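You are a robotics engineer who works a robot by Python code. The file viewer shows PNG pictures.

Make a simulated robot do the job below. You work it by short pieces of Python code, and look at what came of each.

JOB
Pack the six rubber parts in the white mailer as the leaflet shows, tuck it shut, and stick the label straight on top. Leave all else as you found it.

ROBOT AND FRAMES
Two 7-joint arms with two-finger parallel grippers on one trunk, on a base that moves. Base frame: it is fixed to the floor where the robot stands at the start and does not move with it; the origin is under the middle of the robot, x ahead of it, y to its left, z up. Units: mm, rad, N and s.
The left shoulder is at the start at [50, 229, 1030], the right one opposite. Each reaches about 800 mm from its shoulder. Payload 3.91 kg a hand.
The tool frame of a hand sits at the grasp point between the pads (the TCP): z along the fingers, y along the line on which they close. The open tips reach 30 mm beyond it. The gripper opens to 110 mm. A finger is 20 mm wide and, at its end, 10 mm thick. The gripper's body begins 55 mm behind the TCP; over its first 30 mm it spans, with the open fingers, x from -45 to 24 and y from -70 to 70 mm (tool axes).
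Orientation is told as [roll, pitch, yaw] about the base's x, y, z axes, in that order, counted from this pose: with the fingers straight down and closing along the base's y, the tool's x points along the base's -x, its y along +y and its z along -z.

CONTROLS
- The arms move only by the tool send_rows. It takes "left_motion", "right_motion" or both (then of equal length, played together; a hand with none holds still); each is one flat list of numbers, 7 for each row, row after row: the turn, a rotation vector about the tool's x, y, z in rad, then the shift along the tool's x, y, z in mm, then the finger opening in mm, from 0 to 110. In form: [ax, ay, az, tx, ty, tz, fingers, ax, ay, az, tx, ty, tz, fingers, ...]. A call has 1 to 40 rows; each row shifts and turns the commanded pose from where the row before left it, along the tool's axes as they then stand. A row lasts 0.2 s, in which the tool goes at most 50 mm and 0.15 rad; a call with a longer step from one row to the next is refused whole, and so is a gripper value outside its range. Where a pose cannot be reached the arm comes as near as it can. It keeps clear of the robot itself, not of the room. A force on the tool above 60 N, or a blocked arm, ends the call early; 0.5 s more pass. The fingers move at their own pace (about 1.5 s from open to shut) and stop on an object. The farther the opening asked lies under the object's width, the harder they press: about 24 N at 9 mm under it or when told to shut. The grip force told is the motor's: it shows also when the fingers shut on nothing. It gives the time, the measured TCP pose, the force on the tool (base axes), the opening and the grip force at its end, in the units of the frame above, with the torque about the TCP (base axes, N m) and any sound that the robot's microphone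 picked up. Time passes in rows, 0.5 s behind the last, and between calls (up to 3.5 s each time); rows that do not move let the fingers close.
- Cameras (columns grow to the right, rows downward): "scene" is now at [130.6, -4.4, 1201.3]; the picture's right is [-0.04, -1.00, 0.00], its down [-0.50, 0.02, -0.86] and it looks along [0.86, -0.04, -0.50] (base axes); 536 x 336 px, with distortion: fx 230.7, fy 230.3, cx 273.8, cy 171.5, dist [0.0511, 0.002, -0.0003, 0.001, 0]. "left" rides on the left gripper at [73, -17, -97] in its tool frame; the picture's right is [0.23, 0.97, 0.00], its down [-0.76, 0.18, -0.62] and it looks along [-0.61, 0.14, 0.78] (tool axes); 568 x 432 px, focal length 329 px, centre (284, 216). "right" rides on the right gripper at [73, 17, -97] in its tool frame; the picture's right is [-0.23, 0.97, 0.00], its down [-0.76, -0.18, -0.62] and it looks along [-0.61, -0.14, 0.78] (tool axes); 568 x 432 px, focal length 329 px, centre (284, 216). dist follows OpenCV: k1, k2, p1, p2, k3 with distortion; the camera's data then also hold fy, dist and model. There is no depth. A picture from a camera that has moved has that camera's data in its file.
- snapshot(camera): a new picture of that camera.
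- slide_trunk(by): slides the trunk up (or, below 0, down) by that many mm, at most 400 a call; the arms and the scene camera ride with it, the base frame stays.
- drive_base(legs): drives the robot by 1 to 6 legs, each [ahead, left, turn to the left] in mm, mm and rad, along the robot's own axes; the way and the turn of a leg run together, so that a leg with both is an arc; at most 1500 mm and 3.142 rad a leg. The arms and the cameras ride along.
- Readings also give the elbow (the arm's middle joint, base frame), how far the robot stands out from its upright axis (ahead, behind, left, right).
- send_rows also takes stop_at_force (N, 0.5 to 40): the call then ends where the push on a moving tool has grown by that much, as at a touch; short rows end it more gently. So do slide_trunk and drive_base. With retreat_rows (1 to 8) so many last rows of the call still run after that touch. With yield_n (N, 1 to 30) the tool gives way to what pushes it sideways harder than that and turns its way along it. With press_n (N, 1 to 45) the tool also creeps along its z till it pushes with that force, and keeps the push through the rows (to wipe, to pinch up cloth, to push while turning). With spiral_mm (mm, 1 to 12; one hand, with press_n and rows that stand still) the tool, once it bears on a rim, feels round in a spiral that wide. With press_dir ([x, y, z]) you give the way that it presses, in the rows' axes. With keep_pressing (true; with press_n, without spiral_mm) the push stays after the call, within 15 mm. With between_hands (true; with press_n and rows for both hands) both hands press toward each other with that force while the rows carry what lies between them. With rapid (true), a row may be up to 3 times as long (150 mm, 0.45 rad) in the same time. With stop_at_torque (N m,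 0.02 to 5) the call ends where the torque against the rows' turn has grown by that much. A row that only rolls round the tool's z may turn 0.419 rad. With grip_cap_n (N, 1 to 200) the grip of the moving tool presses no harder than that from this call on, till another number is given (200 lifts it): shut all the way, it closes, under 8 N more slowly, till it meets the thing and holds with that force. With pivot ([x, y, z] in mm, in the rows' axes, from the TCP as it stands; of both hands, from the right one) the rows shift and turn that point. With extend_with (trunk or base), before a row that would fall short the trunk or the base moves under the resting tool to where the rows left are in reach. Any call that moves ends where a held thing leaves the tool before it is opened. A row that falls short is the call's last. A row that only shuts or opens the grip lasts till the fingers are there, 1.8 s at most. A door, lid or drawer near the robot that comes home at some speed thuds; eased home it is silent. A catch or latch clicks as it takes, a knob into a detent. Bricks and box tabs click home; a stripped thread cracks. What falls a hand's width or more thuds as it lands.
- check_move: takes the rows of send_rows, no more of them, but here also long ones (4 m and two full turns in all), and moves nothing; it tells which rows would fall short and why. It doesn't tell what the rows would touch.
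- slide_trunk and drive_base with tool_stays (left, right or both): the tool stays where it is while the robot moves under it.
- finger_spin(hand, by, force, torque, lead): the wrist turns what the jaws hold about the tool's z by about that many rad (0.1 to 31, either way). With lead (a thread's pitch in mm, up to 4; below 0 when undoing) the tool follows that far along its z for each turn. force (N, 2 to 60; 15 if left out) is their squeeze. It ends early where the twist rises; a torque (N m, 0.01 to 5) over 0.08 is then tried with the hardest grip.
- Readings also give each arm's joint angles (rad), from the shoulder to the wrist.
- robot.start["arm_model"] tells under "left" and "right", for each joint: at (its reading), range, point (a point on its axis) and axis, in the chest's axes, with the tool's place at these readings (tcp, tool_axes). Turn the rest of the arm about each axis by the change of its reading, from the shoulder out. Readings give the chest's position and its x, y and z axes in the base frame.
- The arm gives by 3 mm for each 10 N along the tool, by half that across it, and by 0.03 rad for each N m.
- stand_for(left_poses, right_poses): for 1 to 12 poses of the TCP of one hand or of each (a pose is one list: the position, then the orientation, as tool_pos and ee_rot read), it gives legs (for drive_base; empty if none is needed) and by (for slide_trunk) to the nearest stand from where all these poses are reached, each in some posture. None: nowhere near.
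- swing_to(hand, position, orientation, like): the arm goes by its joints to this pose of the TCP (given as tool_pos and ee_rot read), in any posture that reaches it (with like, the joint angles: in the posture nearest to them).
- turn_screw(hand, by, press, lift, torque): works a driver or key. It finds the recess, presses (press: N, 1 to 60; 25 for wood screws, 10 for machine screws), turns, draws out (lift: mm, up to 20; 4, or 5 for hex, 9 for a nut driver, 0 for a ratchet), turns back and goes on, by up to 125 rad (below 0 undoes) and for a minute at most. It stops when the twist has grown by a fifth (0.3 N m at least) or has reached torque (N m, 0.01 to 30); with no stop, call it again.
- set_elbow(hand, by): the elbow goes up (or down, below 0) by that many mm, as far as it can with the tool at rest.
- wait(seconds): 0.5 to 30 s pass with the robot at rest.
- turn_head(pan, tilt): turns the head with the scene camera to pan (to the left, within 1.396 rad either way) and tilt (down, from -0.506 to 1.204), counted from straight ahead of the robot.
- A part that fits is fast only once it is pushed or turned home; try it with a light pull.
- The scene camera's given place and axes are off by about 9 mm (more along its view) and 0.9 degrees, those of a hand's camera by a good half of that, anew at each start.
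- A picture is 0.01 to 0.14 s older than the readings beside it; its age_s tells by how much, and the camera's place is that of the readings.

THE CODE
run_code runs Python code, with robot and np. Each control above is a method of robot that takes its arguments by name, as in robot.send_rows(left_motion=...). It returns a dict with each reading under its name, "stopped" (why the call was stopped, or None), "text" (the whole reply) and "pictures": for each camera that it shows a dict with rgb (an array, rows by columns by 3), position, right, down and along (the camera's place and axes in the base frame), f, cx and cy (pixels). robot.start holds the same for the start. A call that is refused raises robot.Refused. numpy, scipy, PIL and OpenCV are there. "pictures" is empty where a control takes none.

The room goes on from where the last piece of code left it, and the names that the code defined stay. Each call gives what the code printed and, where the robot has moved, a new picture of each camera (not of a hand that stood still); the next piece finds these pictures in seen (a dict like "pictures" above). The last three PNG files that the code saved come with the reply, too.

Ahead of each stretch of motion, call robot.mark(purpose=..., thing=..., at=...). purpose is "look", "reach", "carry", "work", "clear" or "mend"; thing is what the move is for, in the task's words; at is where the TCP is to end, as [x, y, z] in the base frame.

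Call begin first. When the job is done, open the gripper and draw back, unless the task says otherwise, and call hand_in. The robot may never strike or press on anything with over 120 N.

Request:
begin()

```text
The code runs in /workdir/runs/start0.
time_s: 0.0
left_tool_pos: [408.8, 216.1, 1041.5]
left_ee_rot: [-0.001, 0.001, 0.001]
left_contact_force: [0.0, -0.3, 0.3]
left_wrist_torque: [-0.02, 0.02, 0.01]
left_gripper_width: 109.9
left_gripper_force: 0.0
left_joint angles: [1.852, 0.824, -1.269, 1.796, -1.244, 2.011, -2.066]
left_elbow: [263.9, 446.9, 1096.9]
right_tool_pos: [377.5, -175.1, 964.4]
right_ee_rot: [0.001, -0.001, 0.0]
right_contact_force: [0.1, 0.3, 0.5]
right_wrist_torque: [0.04, -0.03, 0.01]
right_gripper_width: 109.7
right_gripper_force: 0.0
right_joint angles: [1.504, 0.761, -1.056, 2.033, -1.395, 2.011, -1.841]
right_elbow: [287.4, -432.7, 1022.6]
trunk travel left (down, up): [-250.0, 253.0]
robot x, y, heading: [-1.6, 1.3, 0.0]
stands out: [455.0, 295.0, 512.0, 499.0]
chest position: [1.0, 0.5, 1029.9]
chest axes: [[1.0, 0.0, 0.0], [0.0, 1.0, 0.0], [0.0, 0.0, 1.0]]
head pan, tilt: [-0.044, 0.525]
at 0 s; pictures: scene, right, left
```

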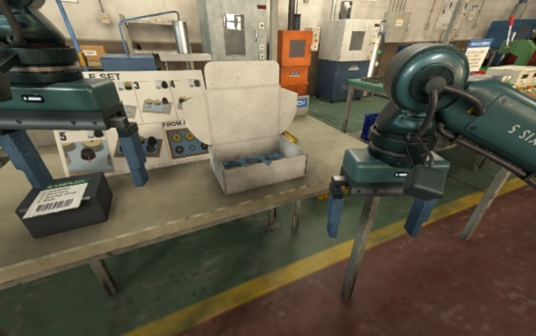

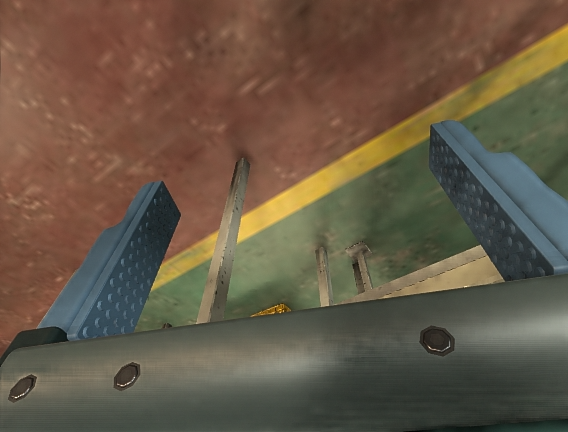

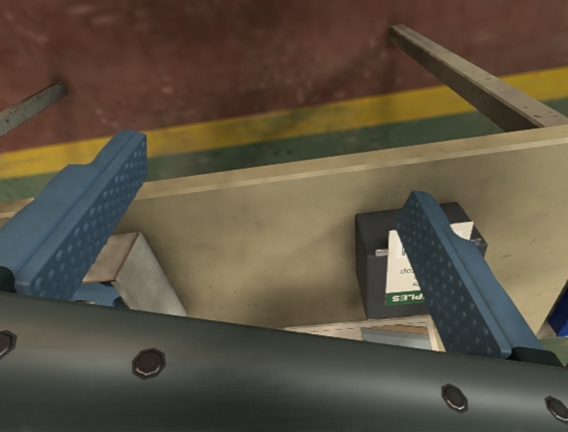

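```python
import numpy as np, cv2
from PIL import Image
print(robot.start.keys())
for k,v in robot.start.items():
    if k not in ('pictures','text'): print(k, v)
for c,p in robot.start['pictures'].items():
    print(c, {k:(v if k!='rgb' else v.shape) for k,v in p.items()})
def save(img,name,scale=2,crop=None):
    if crop is not None:
        x0,y0,x1,y1=crop; img=img[y0:y1,x0:x1]
    im=Image.fromarray(img); im=im.resize((int(im.width*scale),int(im.height*scale)),Image.LANCZOS); im.save(name)
s=robot.start['pictures']['scene']['rgb']
save(s,'a.png',3)
save(s,'b.png',6,(0,50,330,250))
```

```text
dict_keys(['stopped', 'text', 'time_s', 'left_tool_pos', 'left_ee_rot', 'left_contact_force', 'left_wrist_torque', 'left_gripper_width', 'left_gripper_force', 'left_joint angles', 'left_elbow', 'right_tool_pos', 'right_ee_rot', 'right_contact_force', 'right_wrist_torque', 'right_gripper_width', 'right_gripper_force', 'right_joint angles', 'right_elbow', 'trunk travel left (down, up)', 'robot x, y, heading', 'stands out', 'chest position', 'chest axes', 'head pan, tilt', 'pictures', 'arm_model'])
stopped None
time_s 0.0
left_tool_pos [408.8, 216.1, 1041.5]
left_ee_rot [-0.001, 0.001, 0.001]
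left_contact_force [0.0, -0.3, 0.3]
left_wrist_torque [-0.02, 0.02, 0.01]
left_gripper_width 109.9
left_gripper_force 0.0
left_joint angles [1.852, 0.824, -1.269, 1.796, -1.244, 2.011, -2.066]
left_elbow [263.9, 446.9, 1096.9]
right_tool_pos [377.5, -175.1, 964.4]
right_ee_rot [0.001, -0.001, 0.0]
right_contact_force [0.1, 0.3, 0.5]
right_wrist_torque [0.04, -0.03, 0.01]
right_gripper_width 109.7
right_gripper_force 0.0
right_joint angles [1.504, 0.761, -1.056, 2.033, -1.395, 2.011, -1.841]
right_elbow [287.4, -432.7, 1022.6]
trunk travel left (down, up) [-250.0, 253.0]
robot x, y, heading [-1.6, 1.3, 0.0]
stands out [455.0, 295.0, 512.0, 499.0]
chest position [1.0, 0.5, 1029.9]
chest axes [[1.0, 0.0, 0.0], [0.0, 1.0, 0.0], [0.0, 0.0, 1.0]]
head pan, tilt [-0.044, 0.525]
arm_model {'left': {'at': [1.85127, 0.82449, -1.26955, 1.79594, -1.24442, 2.00992, -2.06595], 'range': [[-1.15192, 2.96706], [-0.40143, 2.56563], [-2.56563, 2.56563], [0.03491, 2.51327], [-2.86234, 2.86234], [-2.00713, 2.00713], [-3.00197, 3.00197]], 'point': [[50.0, 164.6, 0.0], [50.0, 229.0, 0.0], [110.7, 297.3, 17.5], [264.1, 443.7, 67.9], [320.8, 378.7, 114.5], [408.7, 216.3, 201.2], [408.7, 216.3, 146.2]], 'axis': [[0.0, -1.0, 0.0], [-0.2769, 0.0, 0.9609], [-0.6523, -0.7342, -0.188], [0.4737, -0.2014, -0.8573], [-0.4311, 0.7959, -0.4252], [0.8793, 0.4762, 0.0], [0.0, 0.0, 1.0]], 'slides': [False, False, False, False, False, False, False], 'tcp': [408.7, 216.3, 11.2], 'tool_axes': [[-1.0, -0.0012, 0.0], [-0.0012, 1.0, 0.0], [0.0, 0.0, -1.0]]}, 'right': {'at': [1.50447, 0.76061, -1.05645, 2.03401, -1.39487, 2.00992, -1.8415], 'range': [[-1.15192, 2.96706], [-0.40143, 2.56563], [-2.56563, 2.56563], [0.03491, 2.51327], [-2.86234, 2.86234], [-2.00713, 2.00713], [-3.00197, 3.00197]], 'point': [[50.0, -164.6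, 0.0], [50.0, -229.0, 0.0], [117.2, -293.1, -4.5], [286.7, -430.1, -5.9], [328.5, -353.0, 38.1], [377.9, -175.1, 124.8], [377.9, -175.1, 69.8]], 'axis': [[0.0, -1.0, 0.0], [-0.0663, 0.0, -0.9978], [0.7229, -0.6893, -0.048], [-0.2807, -0.3564, 0.8912], [0.2419, 0.8722, 0.4251], [-0.9636, 0.2673, -0.0001], [0.0001, -0.0002, -1.0]], 'slides': [False, False, False, False, False, False, False], 'tcp': [377.9, -175.1, -65.2], 'tool_axes': [[-1.0, -0.0002, -0.0001], [-0.0002, 1.0, -0.0002], [0.0001, -0.0002, -1.0]]}}
scene {'position': array([ 130.6,   -4.4, 1201.3]), 'right': array([-0.0432, -0.9991,  0.    ]), 'down': array([-0.5017,  0.0217, -0.8648]), 'along': array([ 0.864 , -0.0374, -0.5021]), 'f': 230.7, 'cx': 273.8, 'cy': 171.5, 'fy': 230.3, 'dist': array([ 0.0511,  0.002 , -0.0003,  0.001 ,  0.    ]), 'model': 'radial', 'age_s': 0.074, 'rgb': (336, 536, 3)}
right {'position': array([ 304.1, -157.4, 1061.6]), 'right': array([2.284e-01, 9.736e-01, 2.000e-04]), 'down': array([ 0.7614, -0.1788,  0.6232]), 'along': array([ 0.6067, -0.1421, -0.7821]), 'f': 328.6, 'cx': 284.0, 'cy': 216.0, 'age_s': 0.078, 'rgb': (432, 568, 3)}
left {'position': array([ 336.3,  198.5, 1137.6]), 'right': array([-0.2275,  0.9738, -0.0015]), 'down': array([0.761 , 0.1787, 0.6236]), 'along': array([ 0.6075,  0.1408, -0.7817]), 'f': 328.6, 'cx': 284.0, 'cy': 216.0, 'age_s': 0.087, 'rgb': (432, 568, 3)}
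at 0 s; pictures: a.png, b.png
```

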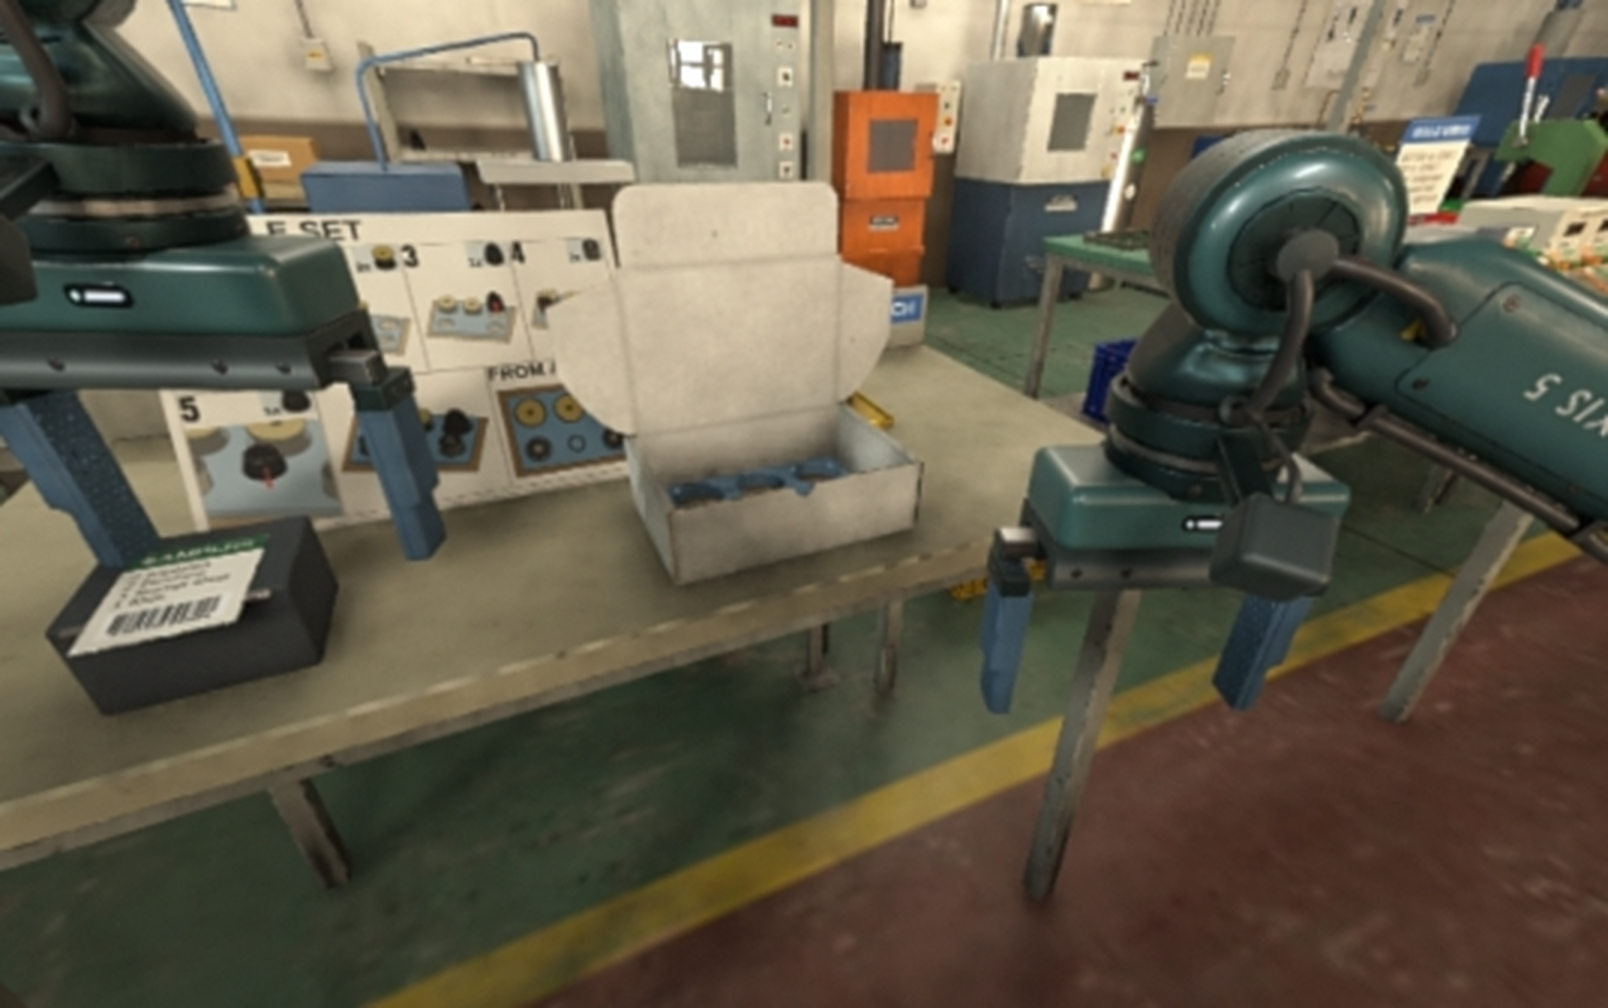

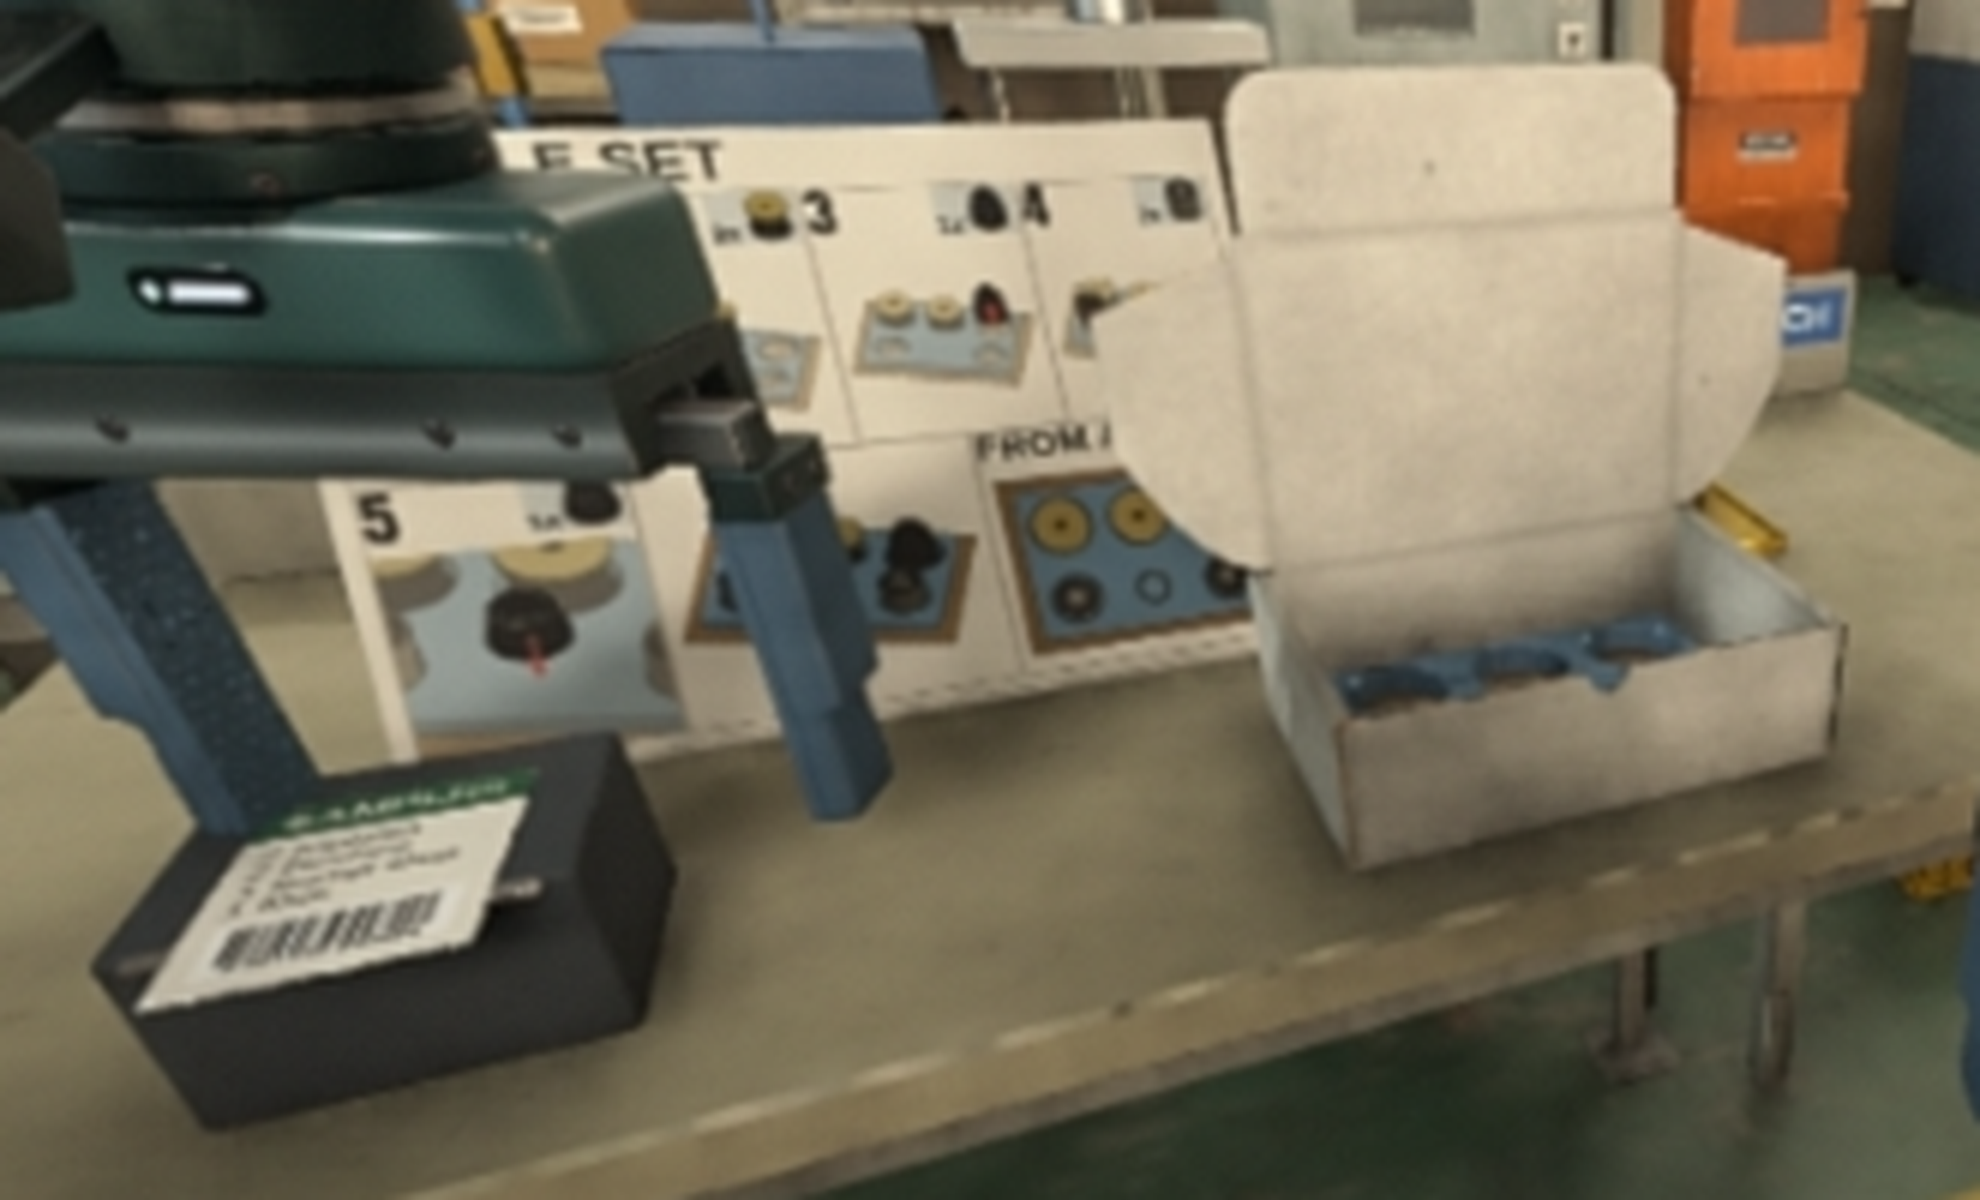

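```python
from scipy.spatial.transform import Rotation as Rot
def ray(p,u,v):
    if 'dist' in p and p.get('dist') is not None:
        K=np.array([[p['f'],0,p['cx']],[0,p.get('fy',p['f']),p['cy']],[0,0,1.]])
        xy=cv2.undistortPoints(np.array([[[u,v]]],float),K,np.array(p['dist'],float))[0,0]
    else:
        xy=np.array([(u-p['cx'])/p['f'],(v-p['cy'])/p['f']])
    d=np.array(p['along'])+xy[0]*np.array(p['right'])+xy[1]*np.array(p['down'])
    return np.array(p['position'],float), d/np.linalg.norm(d)
def onz(p,u,v,z):
    o,d=ray(p,u,v); return o+d*(z-o[2])/d[2]
def proj(p,X):
    X=np.atleast_2d(np.array(X,float))-np.array(p['position'])
    x=X@np.array(p['right']); y=X@np.array(p['down']); z=X@np.array(p['along'])
    x=x/z;y=y/z
    if 'dist' in p and p.get('dist') is not None:
        k1,k2,p1,p2,k3=p['dist']; r2=x*x+y*y; c=1+k1*r2+k2*r2**2+k3*r2**3
        x,y=x*c+2*p1*x*y+p2*(r2+2*x*x), y*c+p1*(r2+2*y*y)+2*p2*x*y
    return np.stack([p['cx']+p['f']*x,p['cy']+p.get('fy',p['f'])*y],1)
def tri(obs):
    A=np.zeros((3,3));b=np.zeros(3);rs=[]
    for p,u,v in obs:
        o,d=ray(p,u,v); M=np.eye(3)-np.outer(d,d); A+=M;b+=M@o; rs.append((o,M))
    X=np.linalg.solve(A,b); return X,[round(float(np.linalg.norm(M@(X-o))),1) for o,M in rs]
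np.set_printoptions(precision=1,suppress=True,linewidth=160)
S0=robot.start['pictures']['scene'];L0=robot.start['pictures']['left'];R0=robot.start['pictures']['right']
robot.mark(purpose="look",thing="rubber parts",at=[408.8,216.1,1041.5])
r=robot.turn_head(pan=0.75,tilt=0.55)
print(r['text'])
S1=robot.snapshot(camera='scene')
print(S1.keys())
S1=S1['pictures']['scene']
save(S1['rgb'],'a.png',3)
```

```text
time_s: 1.5
left_tool_pos: [408.8, 216.1, 1041.5]
left_ee_rot: [-0.001, 0.001, 0.001]
left_contact_force: [0.0, 0.4, 0.0]
left_wrist_torque: [-0.01, 0.0, 0.01]
left_gripper_width: 109.9
left_gripper_force: 0.1
left_joint angles: [1.852, 0.824, -1.269, 1.796, -1.244, 2.011, -2.066]
left_elbow: [263.9, 446.9, 1096.9]
right_tool_pos: [377.5, -175.1, 964.4]
right_ee_rot: [0.001, -0.001, 0.0]
right_contact_force: [-0.3, -0.2, 0.6]
right_wrist_torque: [0.01, 0.02, 0.0]
right_gripper_width: 109.7
right_gripper_force: 0.2
right_joint angles: [1.504, 0.761, -1.056, 2.033, -1.395, 2.011, -1.841]
right_elbow: [287.4, -432.7, 1022.6]
trunk travel left (down, up): [-250.0, 253.0]
robot x, y, heading: [-1.6, 1.3, 0.0]
stands out: [455.0, 295.0, 512.0, 499.0]
chest position: [1.0, 0.5, 1029.9]
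chest axes: [[1.0, 0.0, 0.0], [0.0, 1.0, 0.0], [0.0, 0.0, 1.0]]
head pan, tilt: [0.749, 0.548]
dict_keys(['stopped', 'text', 'taken', 'pictures'])
at 2 s; pictures: scene, a.png
```

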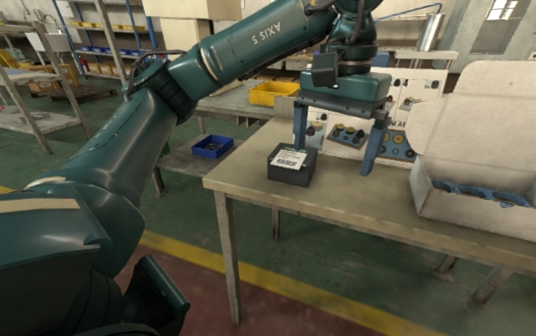

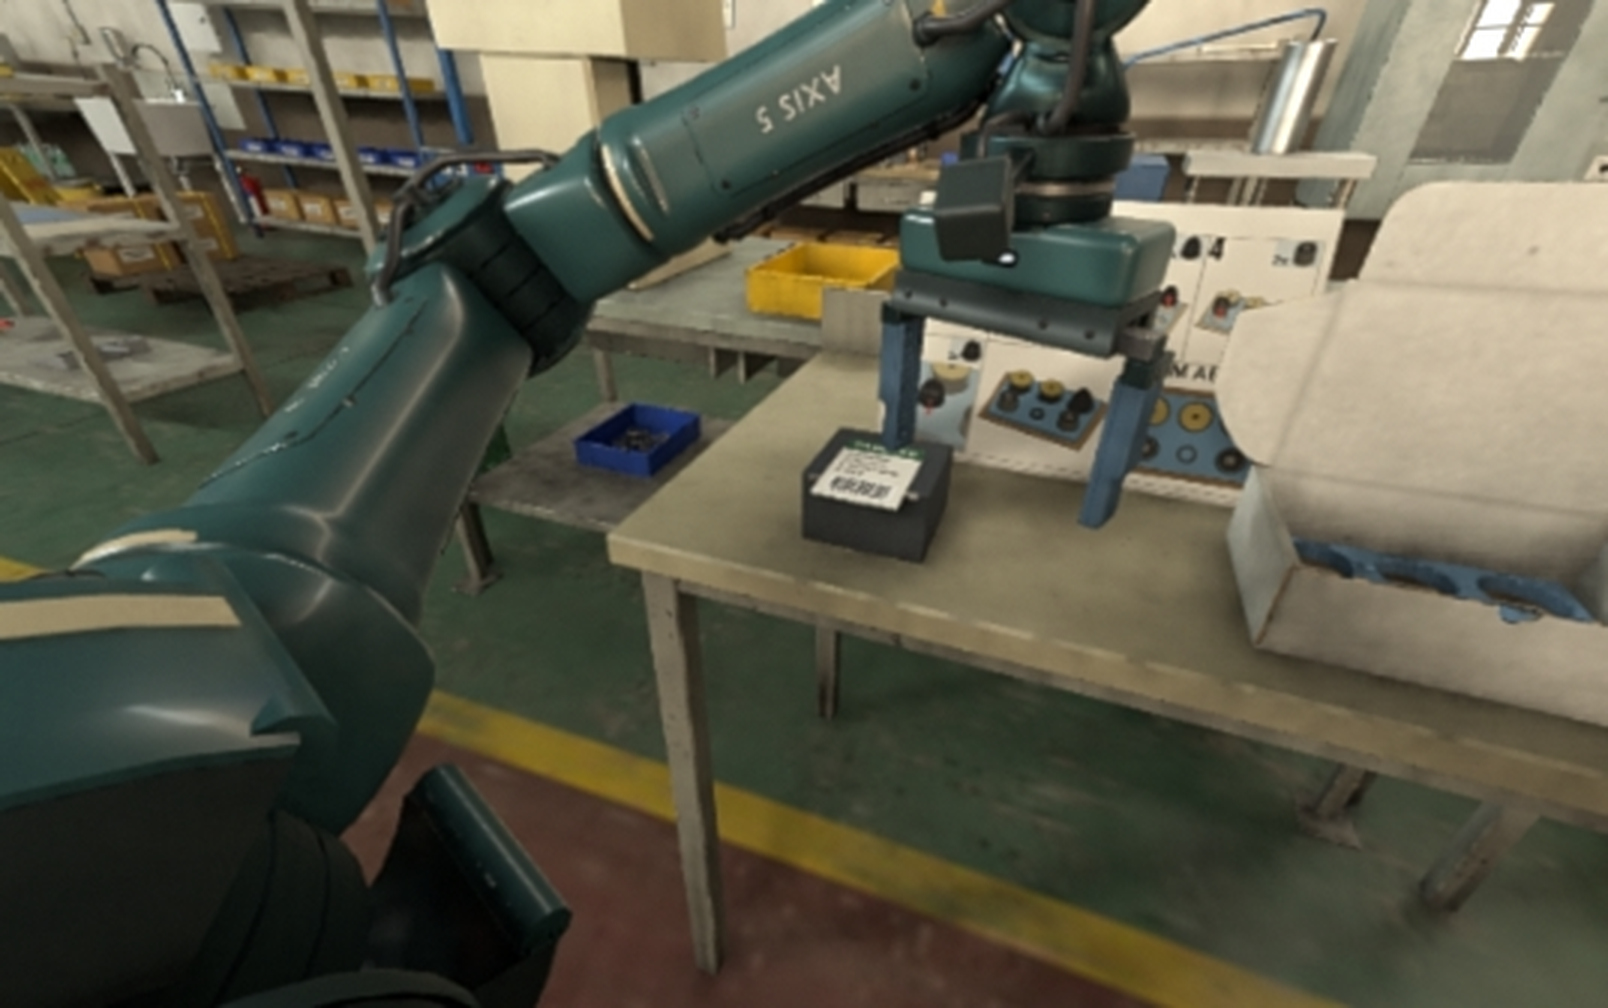

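```python
save(L0['rgb'],'a.png',3)
save(R0['rgb'],'b.png',3)
save(S0['rgb'],'c.png',10,(240,80,400,210))
```

```text
at 2 s; pictures: a.png, b.png, c.png
```

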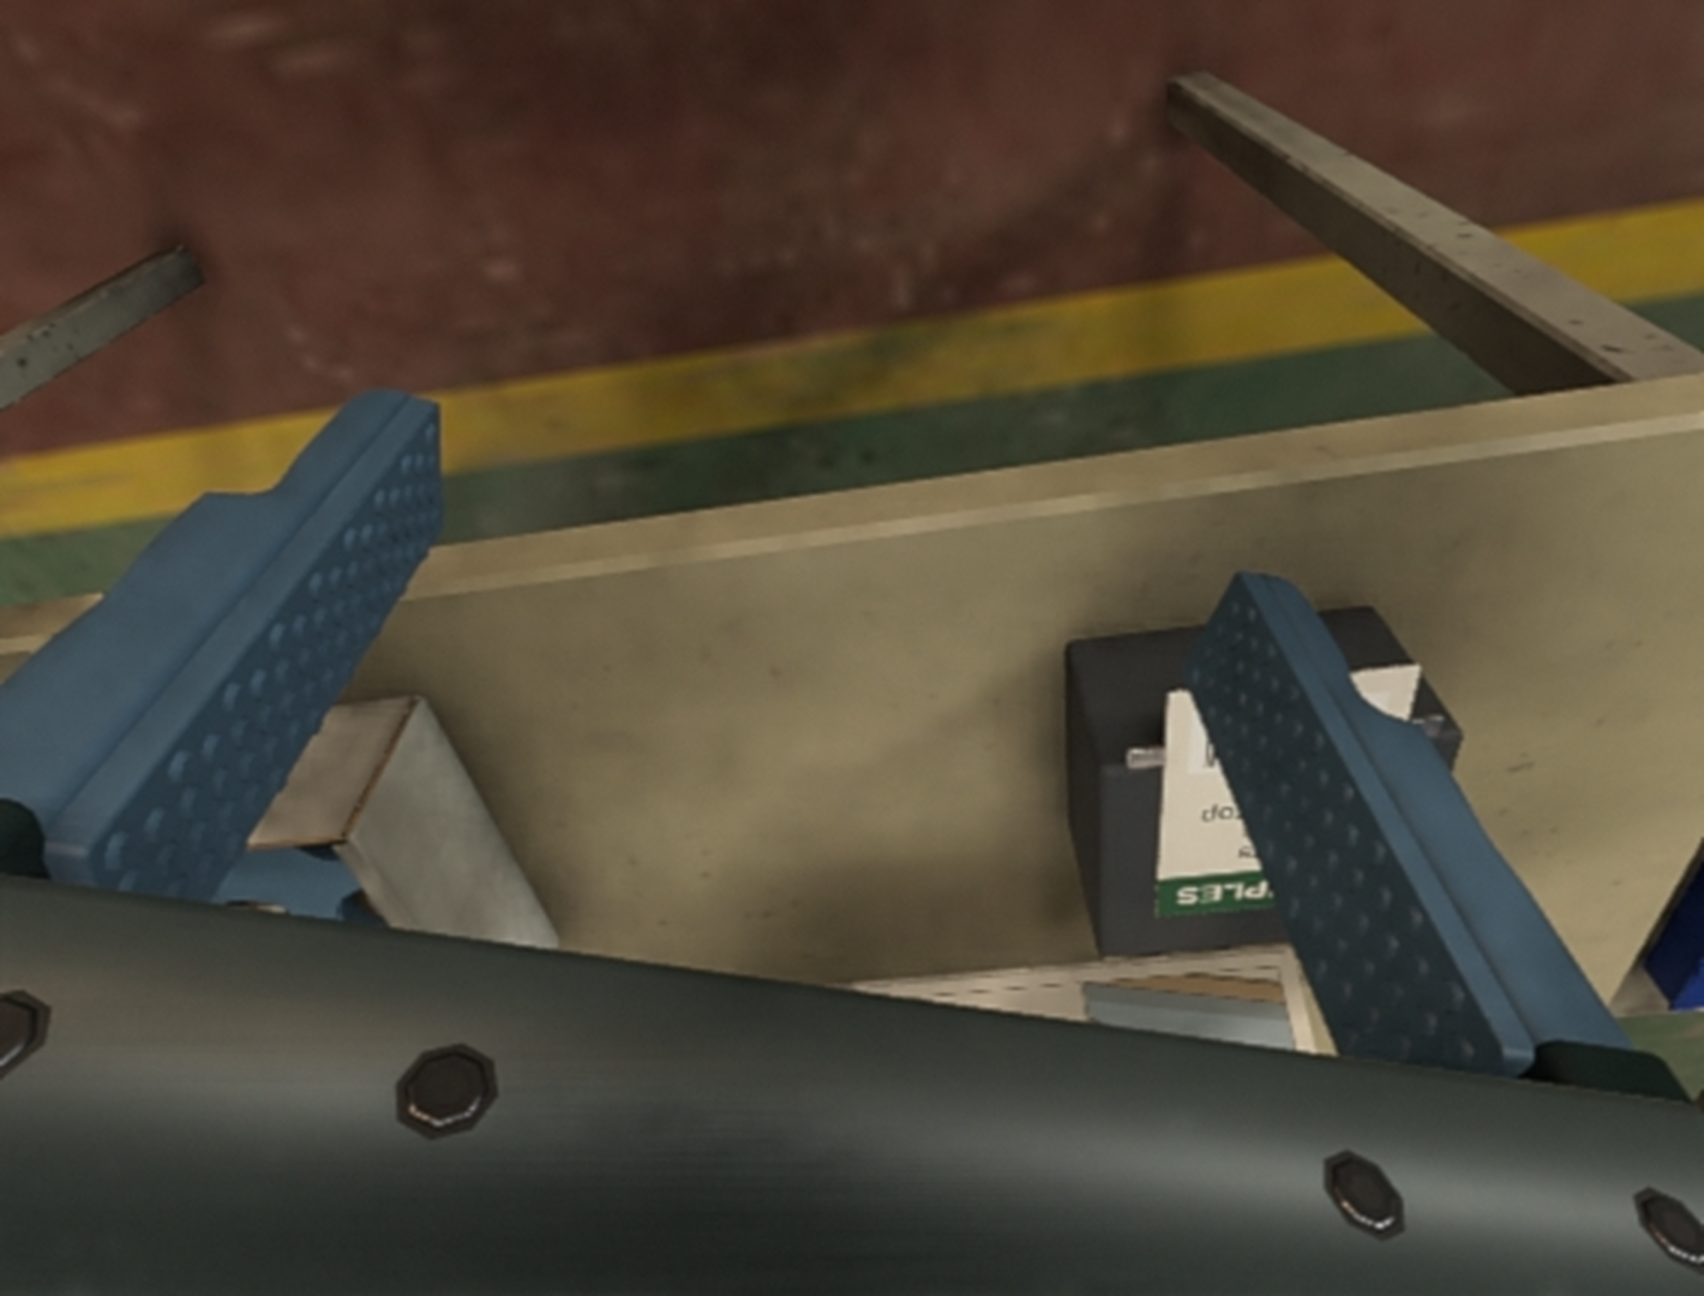

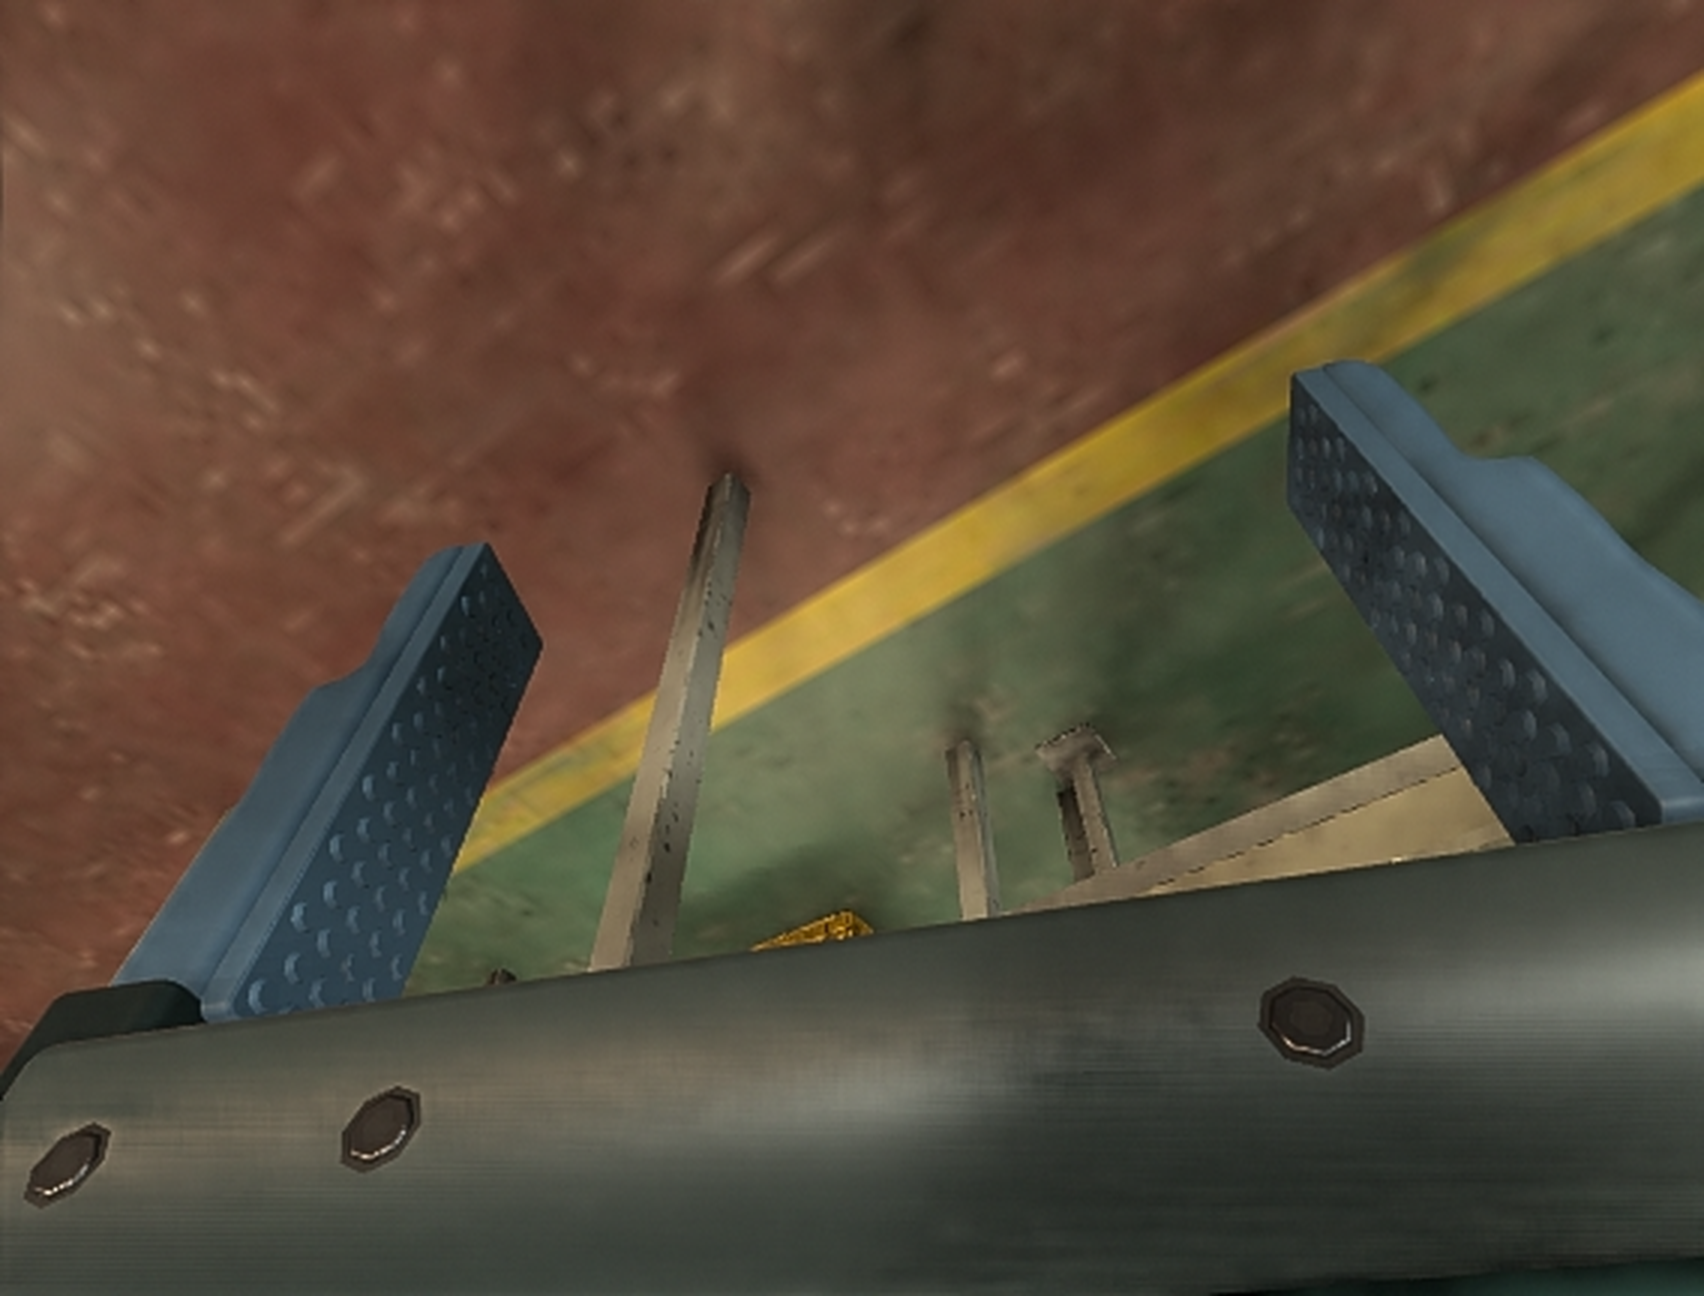

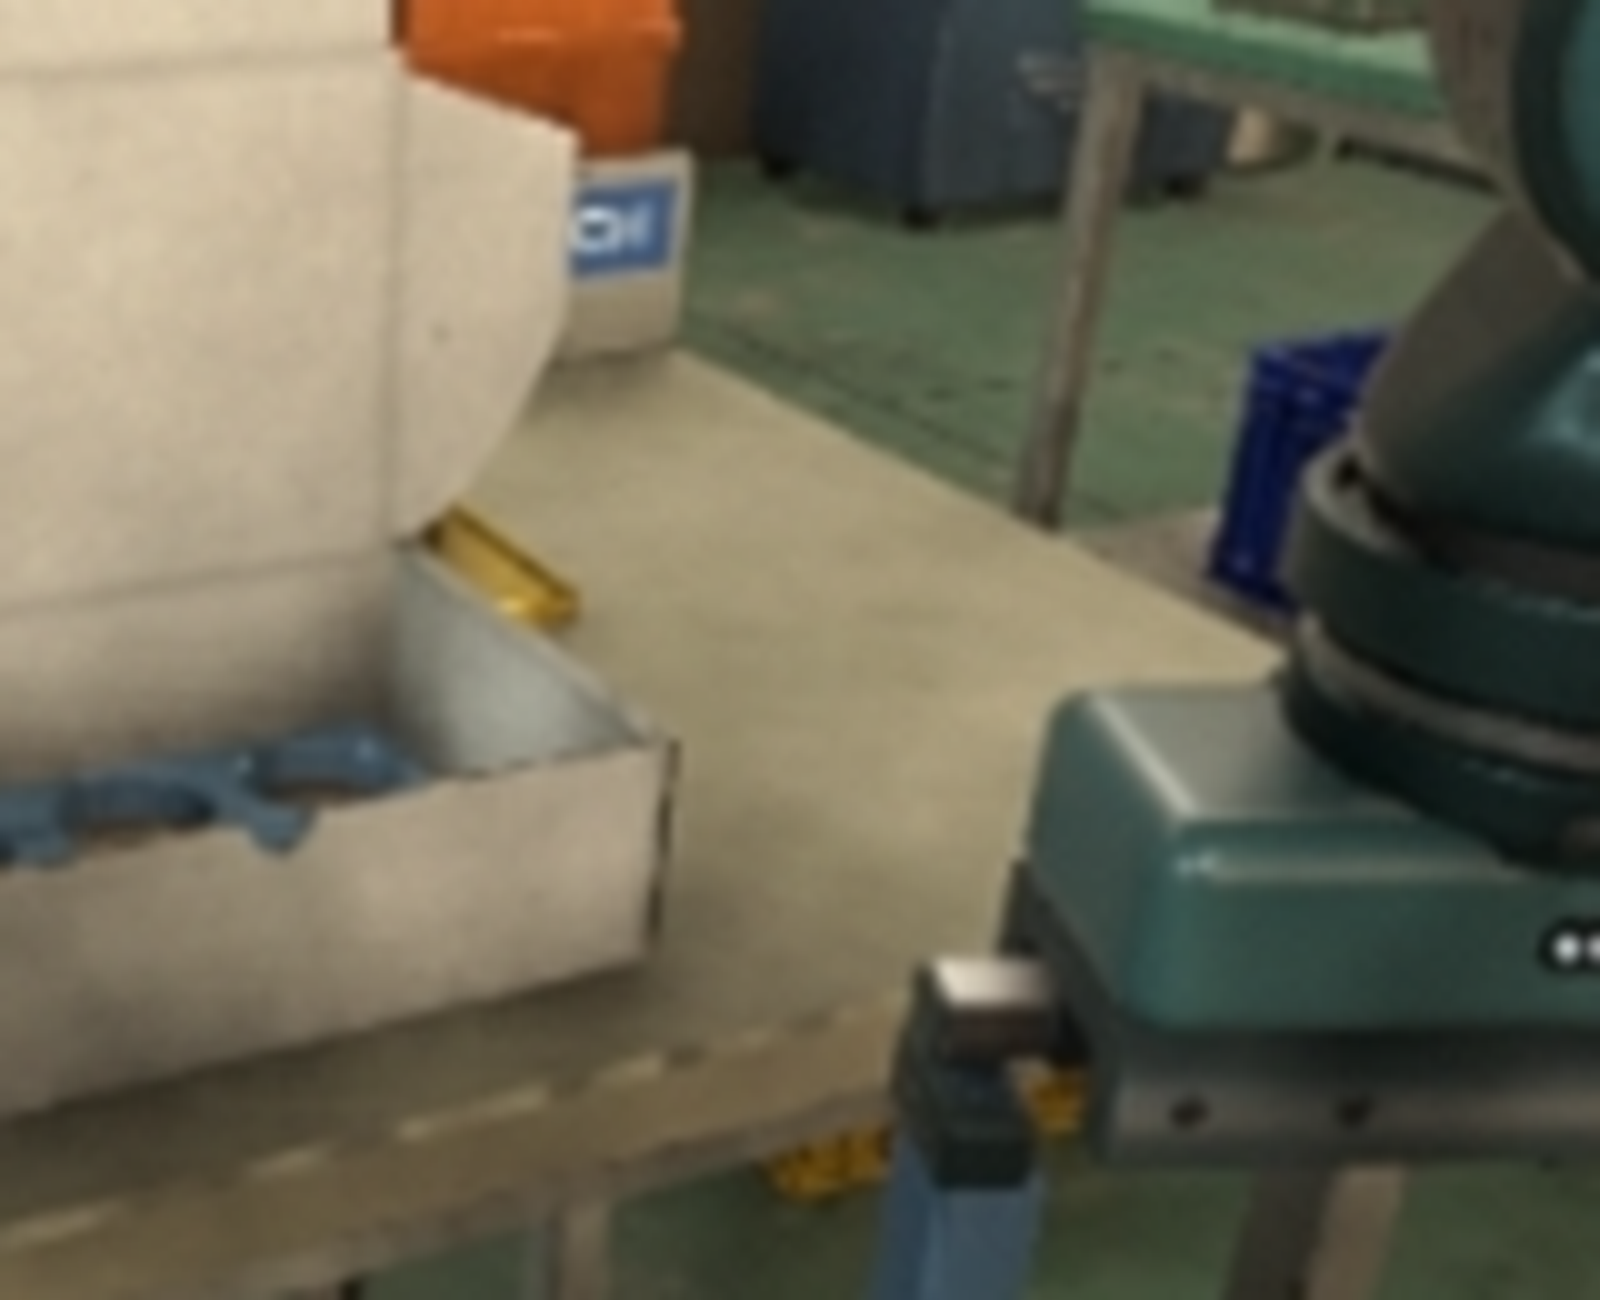

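```python
def P3(x,y,s=3,o=(0,0)): return (o[0]+(x+0.5)/s-0.5,o[1]+(y+0.5)/s-0.5)
print('box FL bottom',tri([(S0,*P3(676,585)),(L0,*P3(418,698)),(S1,*P3(1255,648))]))
print('box FL top',tri([(S0,*P3(669,511)),(L0,*P3(342,843)),(S1,*P3(1297,562))]))
print('block FR bottom',tri([(S0,*P3(320,662)),(L0,*P3(1068,645)),(S1,*P3(922,563))]))
print('block FL bottom',tri([(S0,*P3(105,714)),(L0,*P3(1370,607)),(S1,*P3(804,540))]))
print('label FL',tri([(S0,*P3(70,655)),(L0,*P3(1420,666)),(S1,*P3(811,493))]))
print('label FR',tri([(S0,*P3(238,620)),(L0,*P3(1168,691)),(S1,*P3(897,511))]))
print('label BR',tri([(S0,*P3(270,534)),(L0,*P3(1157,917)),(S1,*P3(925,452))]))
```

```text
box FL bottom (array([608.2,  98.8, 855.5]), [3.3, 7.2, 10.5])
box FL top (array([608.9,  97.5, 928.3]), [2.5, 4.0, 6.5])
block FR bottom (array([529.7, 334.2, 853.9]), [3.9, 10.9, 10.6])
block FL bottom (array([498.2, 447.1, 841.5]), [7.8, 12.8, 9.9])
label FL (array([478.3, 419.5, 909.4]), [6.5, 11.4, 8.5])
label FR (array([495.4, 340.2, 918.7]), [4.6, 10.0, 9.8])
label BR (array([584.5, 375.1, 927.4]), [4.0, 11.1, 12.3])
at 2 s; pictures: none, as the robot has not moved
```

```python
Z=852
for n,p,(x,y) in [('edge L',S0,(0,815)),('edge mid',S0,(600,640)),('edge R',S0,(980,545)),('left corner',S1,(610,535)),('left back',S1,(822,352)),('right back',S0,(925,345)),('right edge',S0,(1100,435)),
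   ('box FL',S0,(676,585)),('box FR',S0,(914,528)),('box BL',S0,(632,500)),('tray corner',S0,(890,428)),('tray far',S0,(855,398)),('leaflet L',S0,(200,540)),('leaflet R',S0,(625,478)),
   ('edge S1',S1,(1600,790))]:
    print(n,onz(p,*P3(x,y),Z))
for n,p,(x,y) in [('legR',S0,(1040,900)),('legL',S1,(708,970)),('leg BL',S1,(828,715)),('leg BR',S0,(885,692))]:
    print(n,onz(p,*P3(x,y),0))
for n,p,(x,y) in [('box FL',S0,(669,511)),('box FR',S0,(922,463)),('box BL',S0,(627,433)),('box BR',S0,(841,402))]:
    print(n,onz(p,*P3(x,y),926))
```

```text
edge L [421.3 438.2 852. ]
edge mid [549.5 147.5 852. ]
edge R [ 670.4 -175.   852. ]
left corner [361.3 574.7 852. ]
left back [878.  790.6 852. ]
right back [1313.3 -233.6  852. ]
right edge [ 916.  -383.5  852. ]
box FL [618.6  99.8 852. ]
box FR [ 703.5 -118.5  852. ]
box BL [772.4 166.4 852. ]
tray corner [ 951.7 -126.7  852. ]
tray far [1061.8  -90.9  852. ]
leaflet L [711.3 540.6 852. ]
leaflet R [823.6 183.8 852. ]
edge S1 [598.8 -63.7 852. ]
legR [ 842.5 -415.2    0. ]
legL [404.  596.6   0. ]
leg BL [917.  808.8   0. ]
leg BR [1348.9 -207.1    0. ]
box FL [616.8  97.3 926. ]
box FR [ 695.6 -119.5  926. ]
box BL [775.8 161.7 926. ]
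box BR [852.8 -56.2 926. ]
at 2 s; pictures: none, as the robot has not moved
```

```python
BL=np.array([775.8,161.7,926]);BR=np.array([852.8,-56.2,926])
e=(BL-BR)/np.linalg.norm(BL-BR); nb=np.array([e[1],-e[0],0])
def onplane(p,u,v,P0,N):
    o,d=ray(p,u,v); return o+d*((P0-o)@N)/(d@N)
for n,P0,(x,y) in [('fold L',BL,(612,268)),('fold R',BR,(838,258)),('top L',BL,(615,190)),('top R',BR,(833,186))]:
    X=onplane(S0,*P3(x,y),P0,e); d=X-P0; print(n,X,d@nb,d[2],np.hypot(d@nb,d[2]),np.degrees(np.arctan2(d@nb,d[2])))
for n,P0,(x,y) in [('fold L',BL,(1356,282)),('top L',BL,(1400,188))]:
    X=onplane(S1,*P3(x,y),P0,e); d=X-P0; print(n,X,d@nb,d[2],np.hypot(d@nb,d[2]),np.degrees(np.arctan2(d@nb,d[2])))
print(tri([(S0,*P3(612,268)),(S1,*P3(1356,282))]))
print(S1['position'])
import inspect
print([m for m in dir(robot) if not m.startswith('_')])
print(robot.stand_for(right_poses=[[1000,-60,880,0,0,0.39],[700,60,880,0,0,0.39],[760,-60,880,0,0,0.39]]))
```

```text
fold L [ 688.1  130.7 1097.9] -93.02488735958126 171.88960859750318 195.4473515094682 -28.421795930036254
fold R [ 865.3  -51.8 1073.7] 13.225761131739294 147.67646628316334 148.2675266246662 5.1177008830062
top L [ 606.3  101.8 1158. ] -179.76434939138218 232.03891261853505 293.52560072555696 -37.76553094550494
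top R [ 879.  -47. 1137.] 27.761805549956602 210.9822002662329 212.80086155035747 7.496121842087123
fold L [ 727.4  144.6 1078.2] -51.36899141491375 152.2016401401611 160.63658531088296 -18.649855707429982
top L [ 718.6  141.5 1137.2] -60.69692112607763 211.1760557761993 219.72583545723003 -16.03588472014991
(array([ 753. ,  147.1, 1079.5]), [6.2, 6.2])
[ 103.    68.6 1199.1]
['Refused', 'start']
{'stopped': None, 'text': 'legs: [[450.0, 0.0, 0.0], [0.0, 0.0, 0.262]]\nby: 0.0', 'legs': [[450.0, 0.0, 0.0], [0.0, 0.0, 0.262]], 'by': 0.0, 'pictures': {}}
at 2 s; pictures: scene
```

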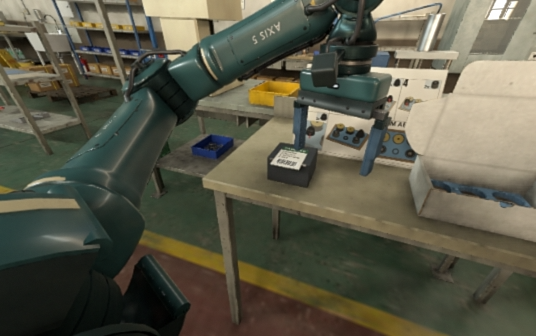

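```python
from scipy.spatial.transform import Slerp
RD=np.diag([-1.,1,-1])
def Rrpy(rpy): return Rot.from_euler('xyz',rpy).as_matrix()@RD
def rpy(R): return Rot.from_matrix(R@RD).as_euler('xyz')
ST=dict(robot.start)
GRIP={'left':110.,'right':110.}
def upd(r,show=True):
    for k,v in r.items():
        if k not in('pictures',): ST[k]=v
    if show:
        keep=[l for l in r['text'].split('\n') if not any(l.startswith(a) for a in('chest axes','stands out','left_elbow','right_elbow','trunk travel','head pan'))]
        print('\n'.join(keep) if show is True else '\n'.join(l for l in keep if not l.startswith('left_' if show=='right' else 'right_')))
    return r
def pose(h): return np.array(ST[h+'_tool_pos'],float),Rrpy(ST[h+'_ee_rot'])
def rows_from(poses,p0,R0):
    out=[]
    for p,R,g in poses:
        out+=list(Rot.from_matrix(R0.T@R).as_rotvec())+list(R0.T@(p-p0))+[float(np.clip(g,0,110))]
        p0,R0=p,R
    return [float(x) for x in out]
def path(p0,R0,g0,wps,v=40.,w=0.12,blend=25.,n=None,ease=True):
    """wps: list of (p,R,g). Smooth polyline, sampled into rows."""
    P=[np.array(p0,float)];Rs=[R0];G=[g0]
    for p,R,g in wps:
        P.append(P[-1] if p is None else np.array(p,float));Rs.append(Rs[-1] if R is None else R);G.append(G[-1] if g is None else g)
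    T=[0.]
    for i in range(1,len(P)):
        T.append(T[-1]+max(np.linalg.norm(P[i]-P[i-1])/v,Rot.from_matrix(Rs[i-1].T@Rs[i]).magnitude()/w,1e-3))
    T=np.array(T);P=np.array(P);sl=Slerp(T,Rot.from_matrix(Rs))
    tot=T[-1]
    N=n or int(np.ceil(tot+(1.5 if ease and tot>1.5 else 0)))
    N=max(N,1)
    if ease and N>=4:
        wt=np.ones(N);wt[0]=wt[-1]=0.45;wt[1]=wt[-2]=0.85
    else: wt=np.ones(N)
    ts=np.cumsum(wt)/wt.sum()*tot
    out=[]
    for t in ts:
        t=min(t,tot); hw=min(blend/v,t,tot-t)
        tt=np.linspace(t-hw,t+hw,9)
        p=np.array([np.interp(tt,T,P[:,k]).mean() for k in range(3)])
        R=sl(np.clip(tt,0,tot)).mean().as_matrix()
        out.append((p,R,float(np.interp(t,T,G))))
    return out
def plan(h,wps,**kw):
    p0,R0=pose(h); ps=path(p0,R0,GRIP[h],wps,**kw); return rows_from(ps,p0,R0),ps
def check(h,wps,**kw):
    rows,ps=plan(h,wps,**kw); r=robot.check_move(**{h+'_motion':rows}); print(len(ps),r['text']); return r
def go(h,wps,hold=0,opts={},show=None,**kw):
    rows,ps=plan(h,wps,**kw)
    rows+=[0,0,0,0,0,0,rows[-1]]*hold
    r=robot.send_rows(**{h+'_motion':rows},**opts); GRIP[h]=rows[-1]
    upd(r,h if show is None else show)
    if r['stopped']: print('STOPPED',r['stopped'])
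    return r
def snap(c): return robot.snapshot(camera=c)['pictures'][c]
TA=0.39; NV=np.array([np.cos(TA),np.sin(TA),0]);TV=np.array([-np.sin(TA),np.cos(TA),0])
def nt(n,t,z): return n*NV+t*TV+np.array([0,0,z])
def tont(X): X=np.array(X); return np.array([X@NV,X@TV,X[2]])
CAM={'left':(np.array([73,-17,-97.]),np.array([.2284,.9736,0]),np.array([-.7614,.1788,-.6232]),np.array([-.6067,.1421,.7821])),
     'right':(np.array([73,17,-97.]),np.array([-.2284,.9736,0]),np.array([-.7614,-.1788,-.6232]),np.array([-.6067,-.1421,.7821]))}
def vcam(h,p,R):
    c=CAM[h]; return dict(position=p+R@c[0],right=R@c[1],down=R@c[2],along=R@c[3],f=328.6,cx=284,cy=216)
leaf=[nt(863,230,852),nt(835,-145,852),nt(900,230,1100),nt(870,-170,1100)]
print(tri([(S0,*P3(604,211)),(S1,*P3(1343,210))]))
Rl=Rrpy([0,-0.85,0.25]); pl=nt(600,30,1120)
print(proj(vcam('left',pl,Rl),leaf))
check('left',[(pl,Rl,110)])
```

```text
(array([1044.7,  217. , 1089.3]), [6.5, 6.5])
[[479.7  39.8]
 [169.7 -32.3]
 [436.2 239.8]
 [118.9 182.5]]
9 every row is in reach
at 2 s; pictures: scene
```

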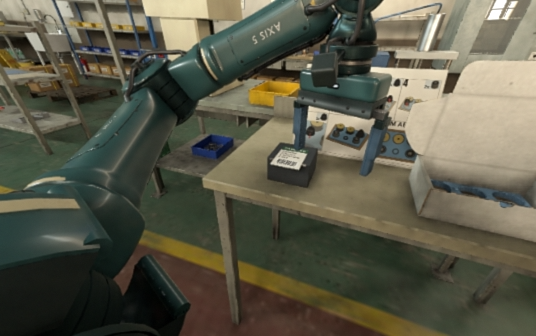

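```python
Rl=Rrpy([0,-0.68,0.28]); pl=nt(610,30,1100)
print(proj(vcam('left',pl,Rl),leaf))
robot.mark(purpose="look",thing="leaflet",at=list(pl))
r=go('left',[(pl,Rl,110)])
print(pl)
L1=snap('left')
save(L1['rgb'][::-1,::-1],'a.png',3)
```

```text
[[447.7  98.7]
 [155.7  32.4]
 [425.3 290. ]
 [ 91.7 237.3]]
time_s: 3.5
left_tool_pos: [552.2, 261.8, 1101.1]
left_ee_rot: [0.008, -0.679, 0.273]
left_contact_force: [0.4, 0.4, -0.2]
left_wrist_torque: [0.03, 0.0, 0.03]
left_gripper_width: 109.9
left_gripper_force: 0.0
left_joint angles: [2.051, 0.801, -1.527, 1.646, -1.82, 1.628, -2.077]
left joints allow a turn about the tool's z of: [0.873, -5.236]
robot x, y, heading: [-1.6, 1.3, 0.0]
chest position: [1.0, 0.5, 1030.4]
[ 552.8  259.7 1100. ]
at 4 s; pictures: scene, left, a.png
```

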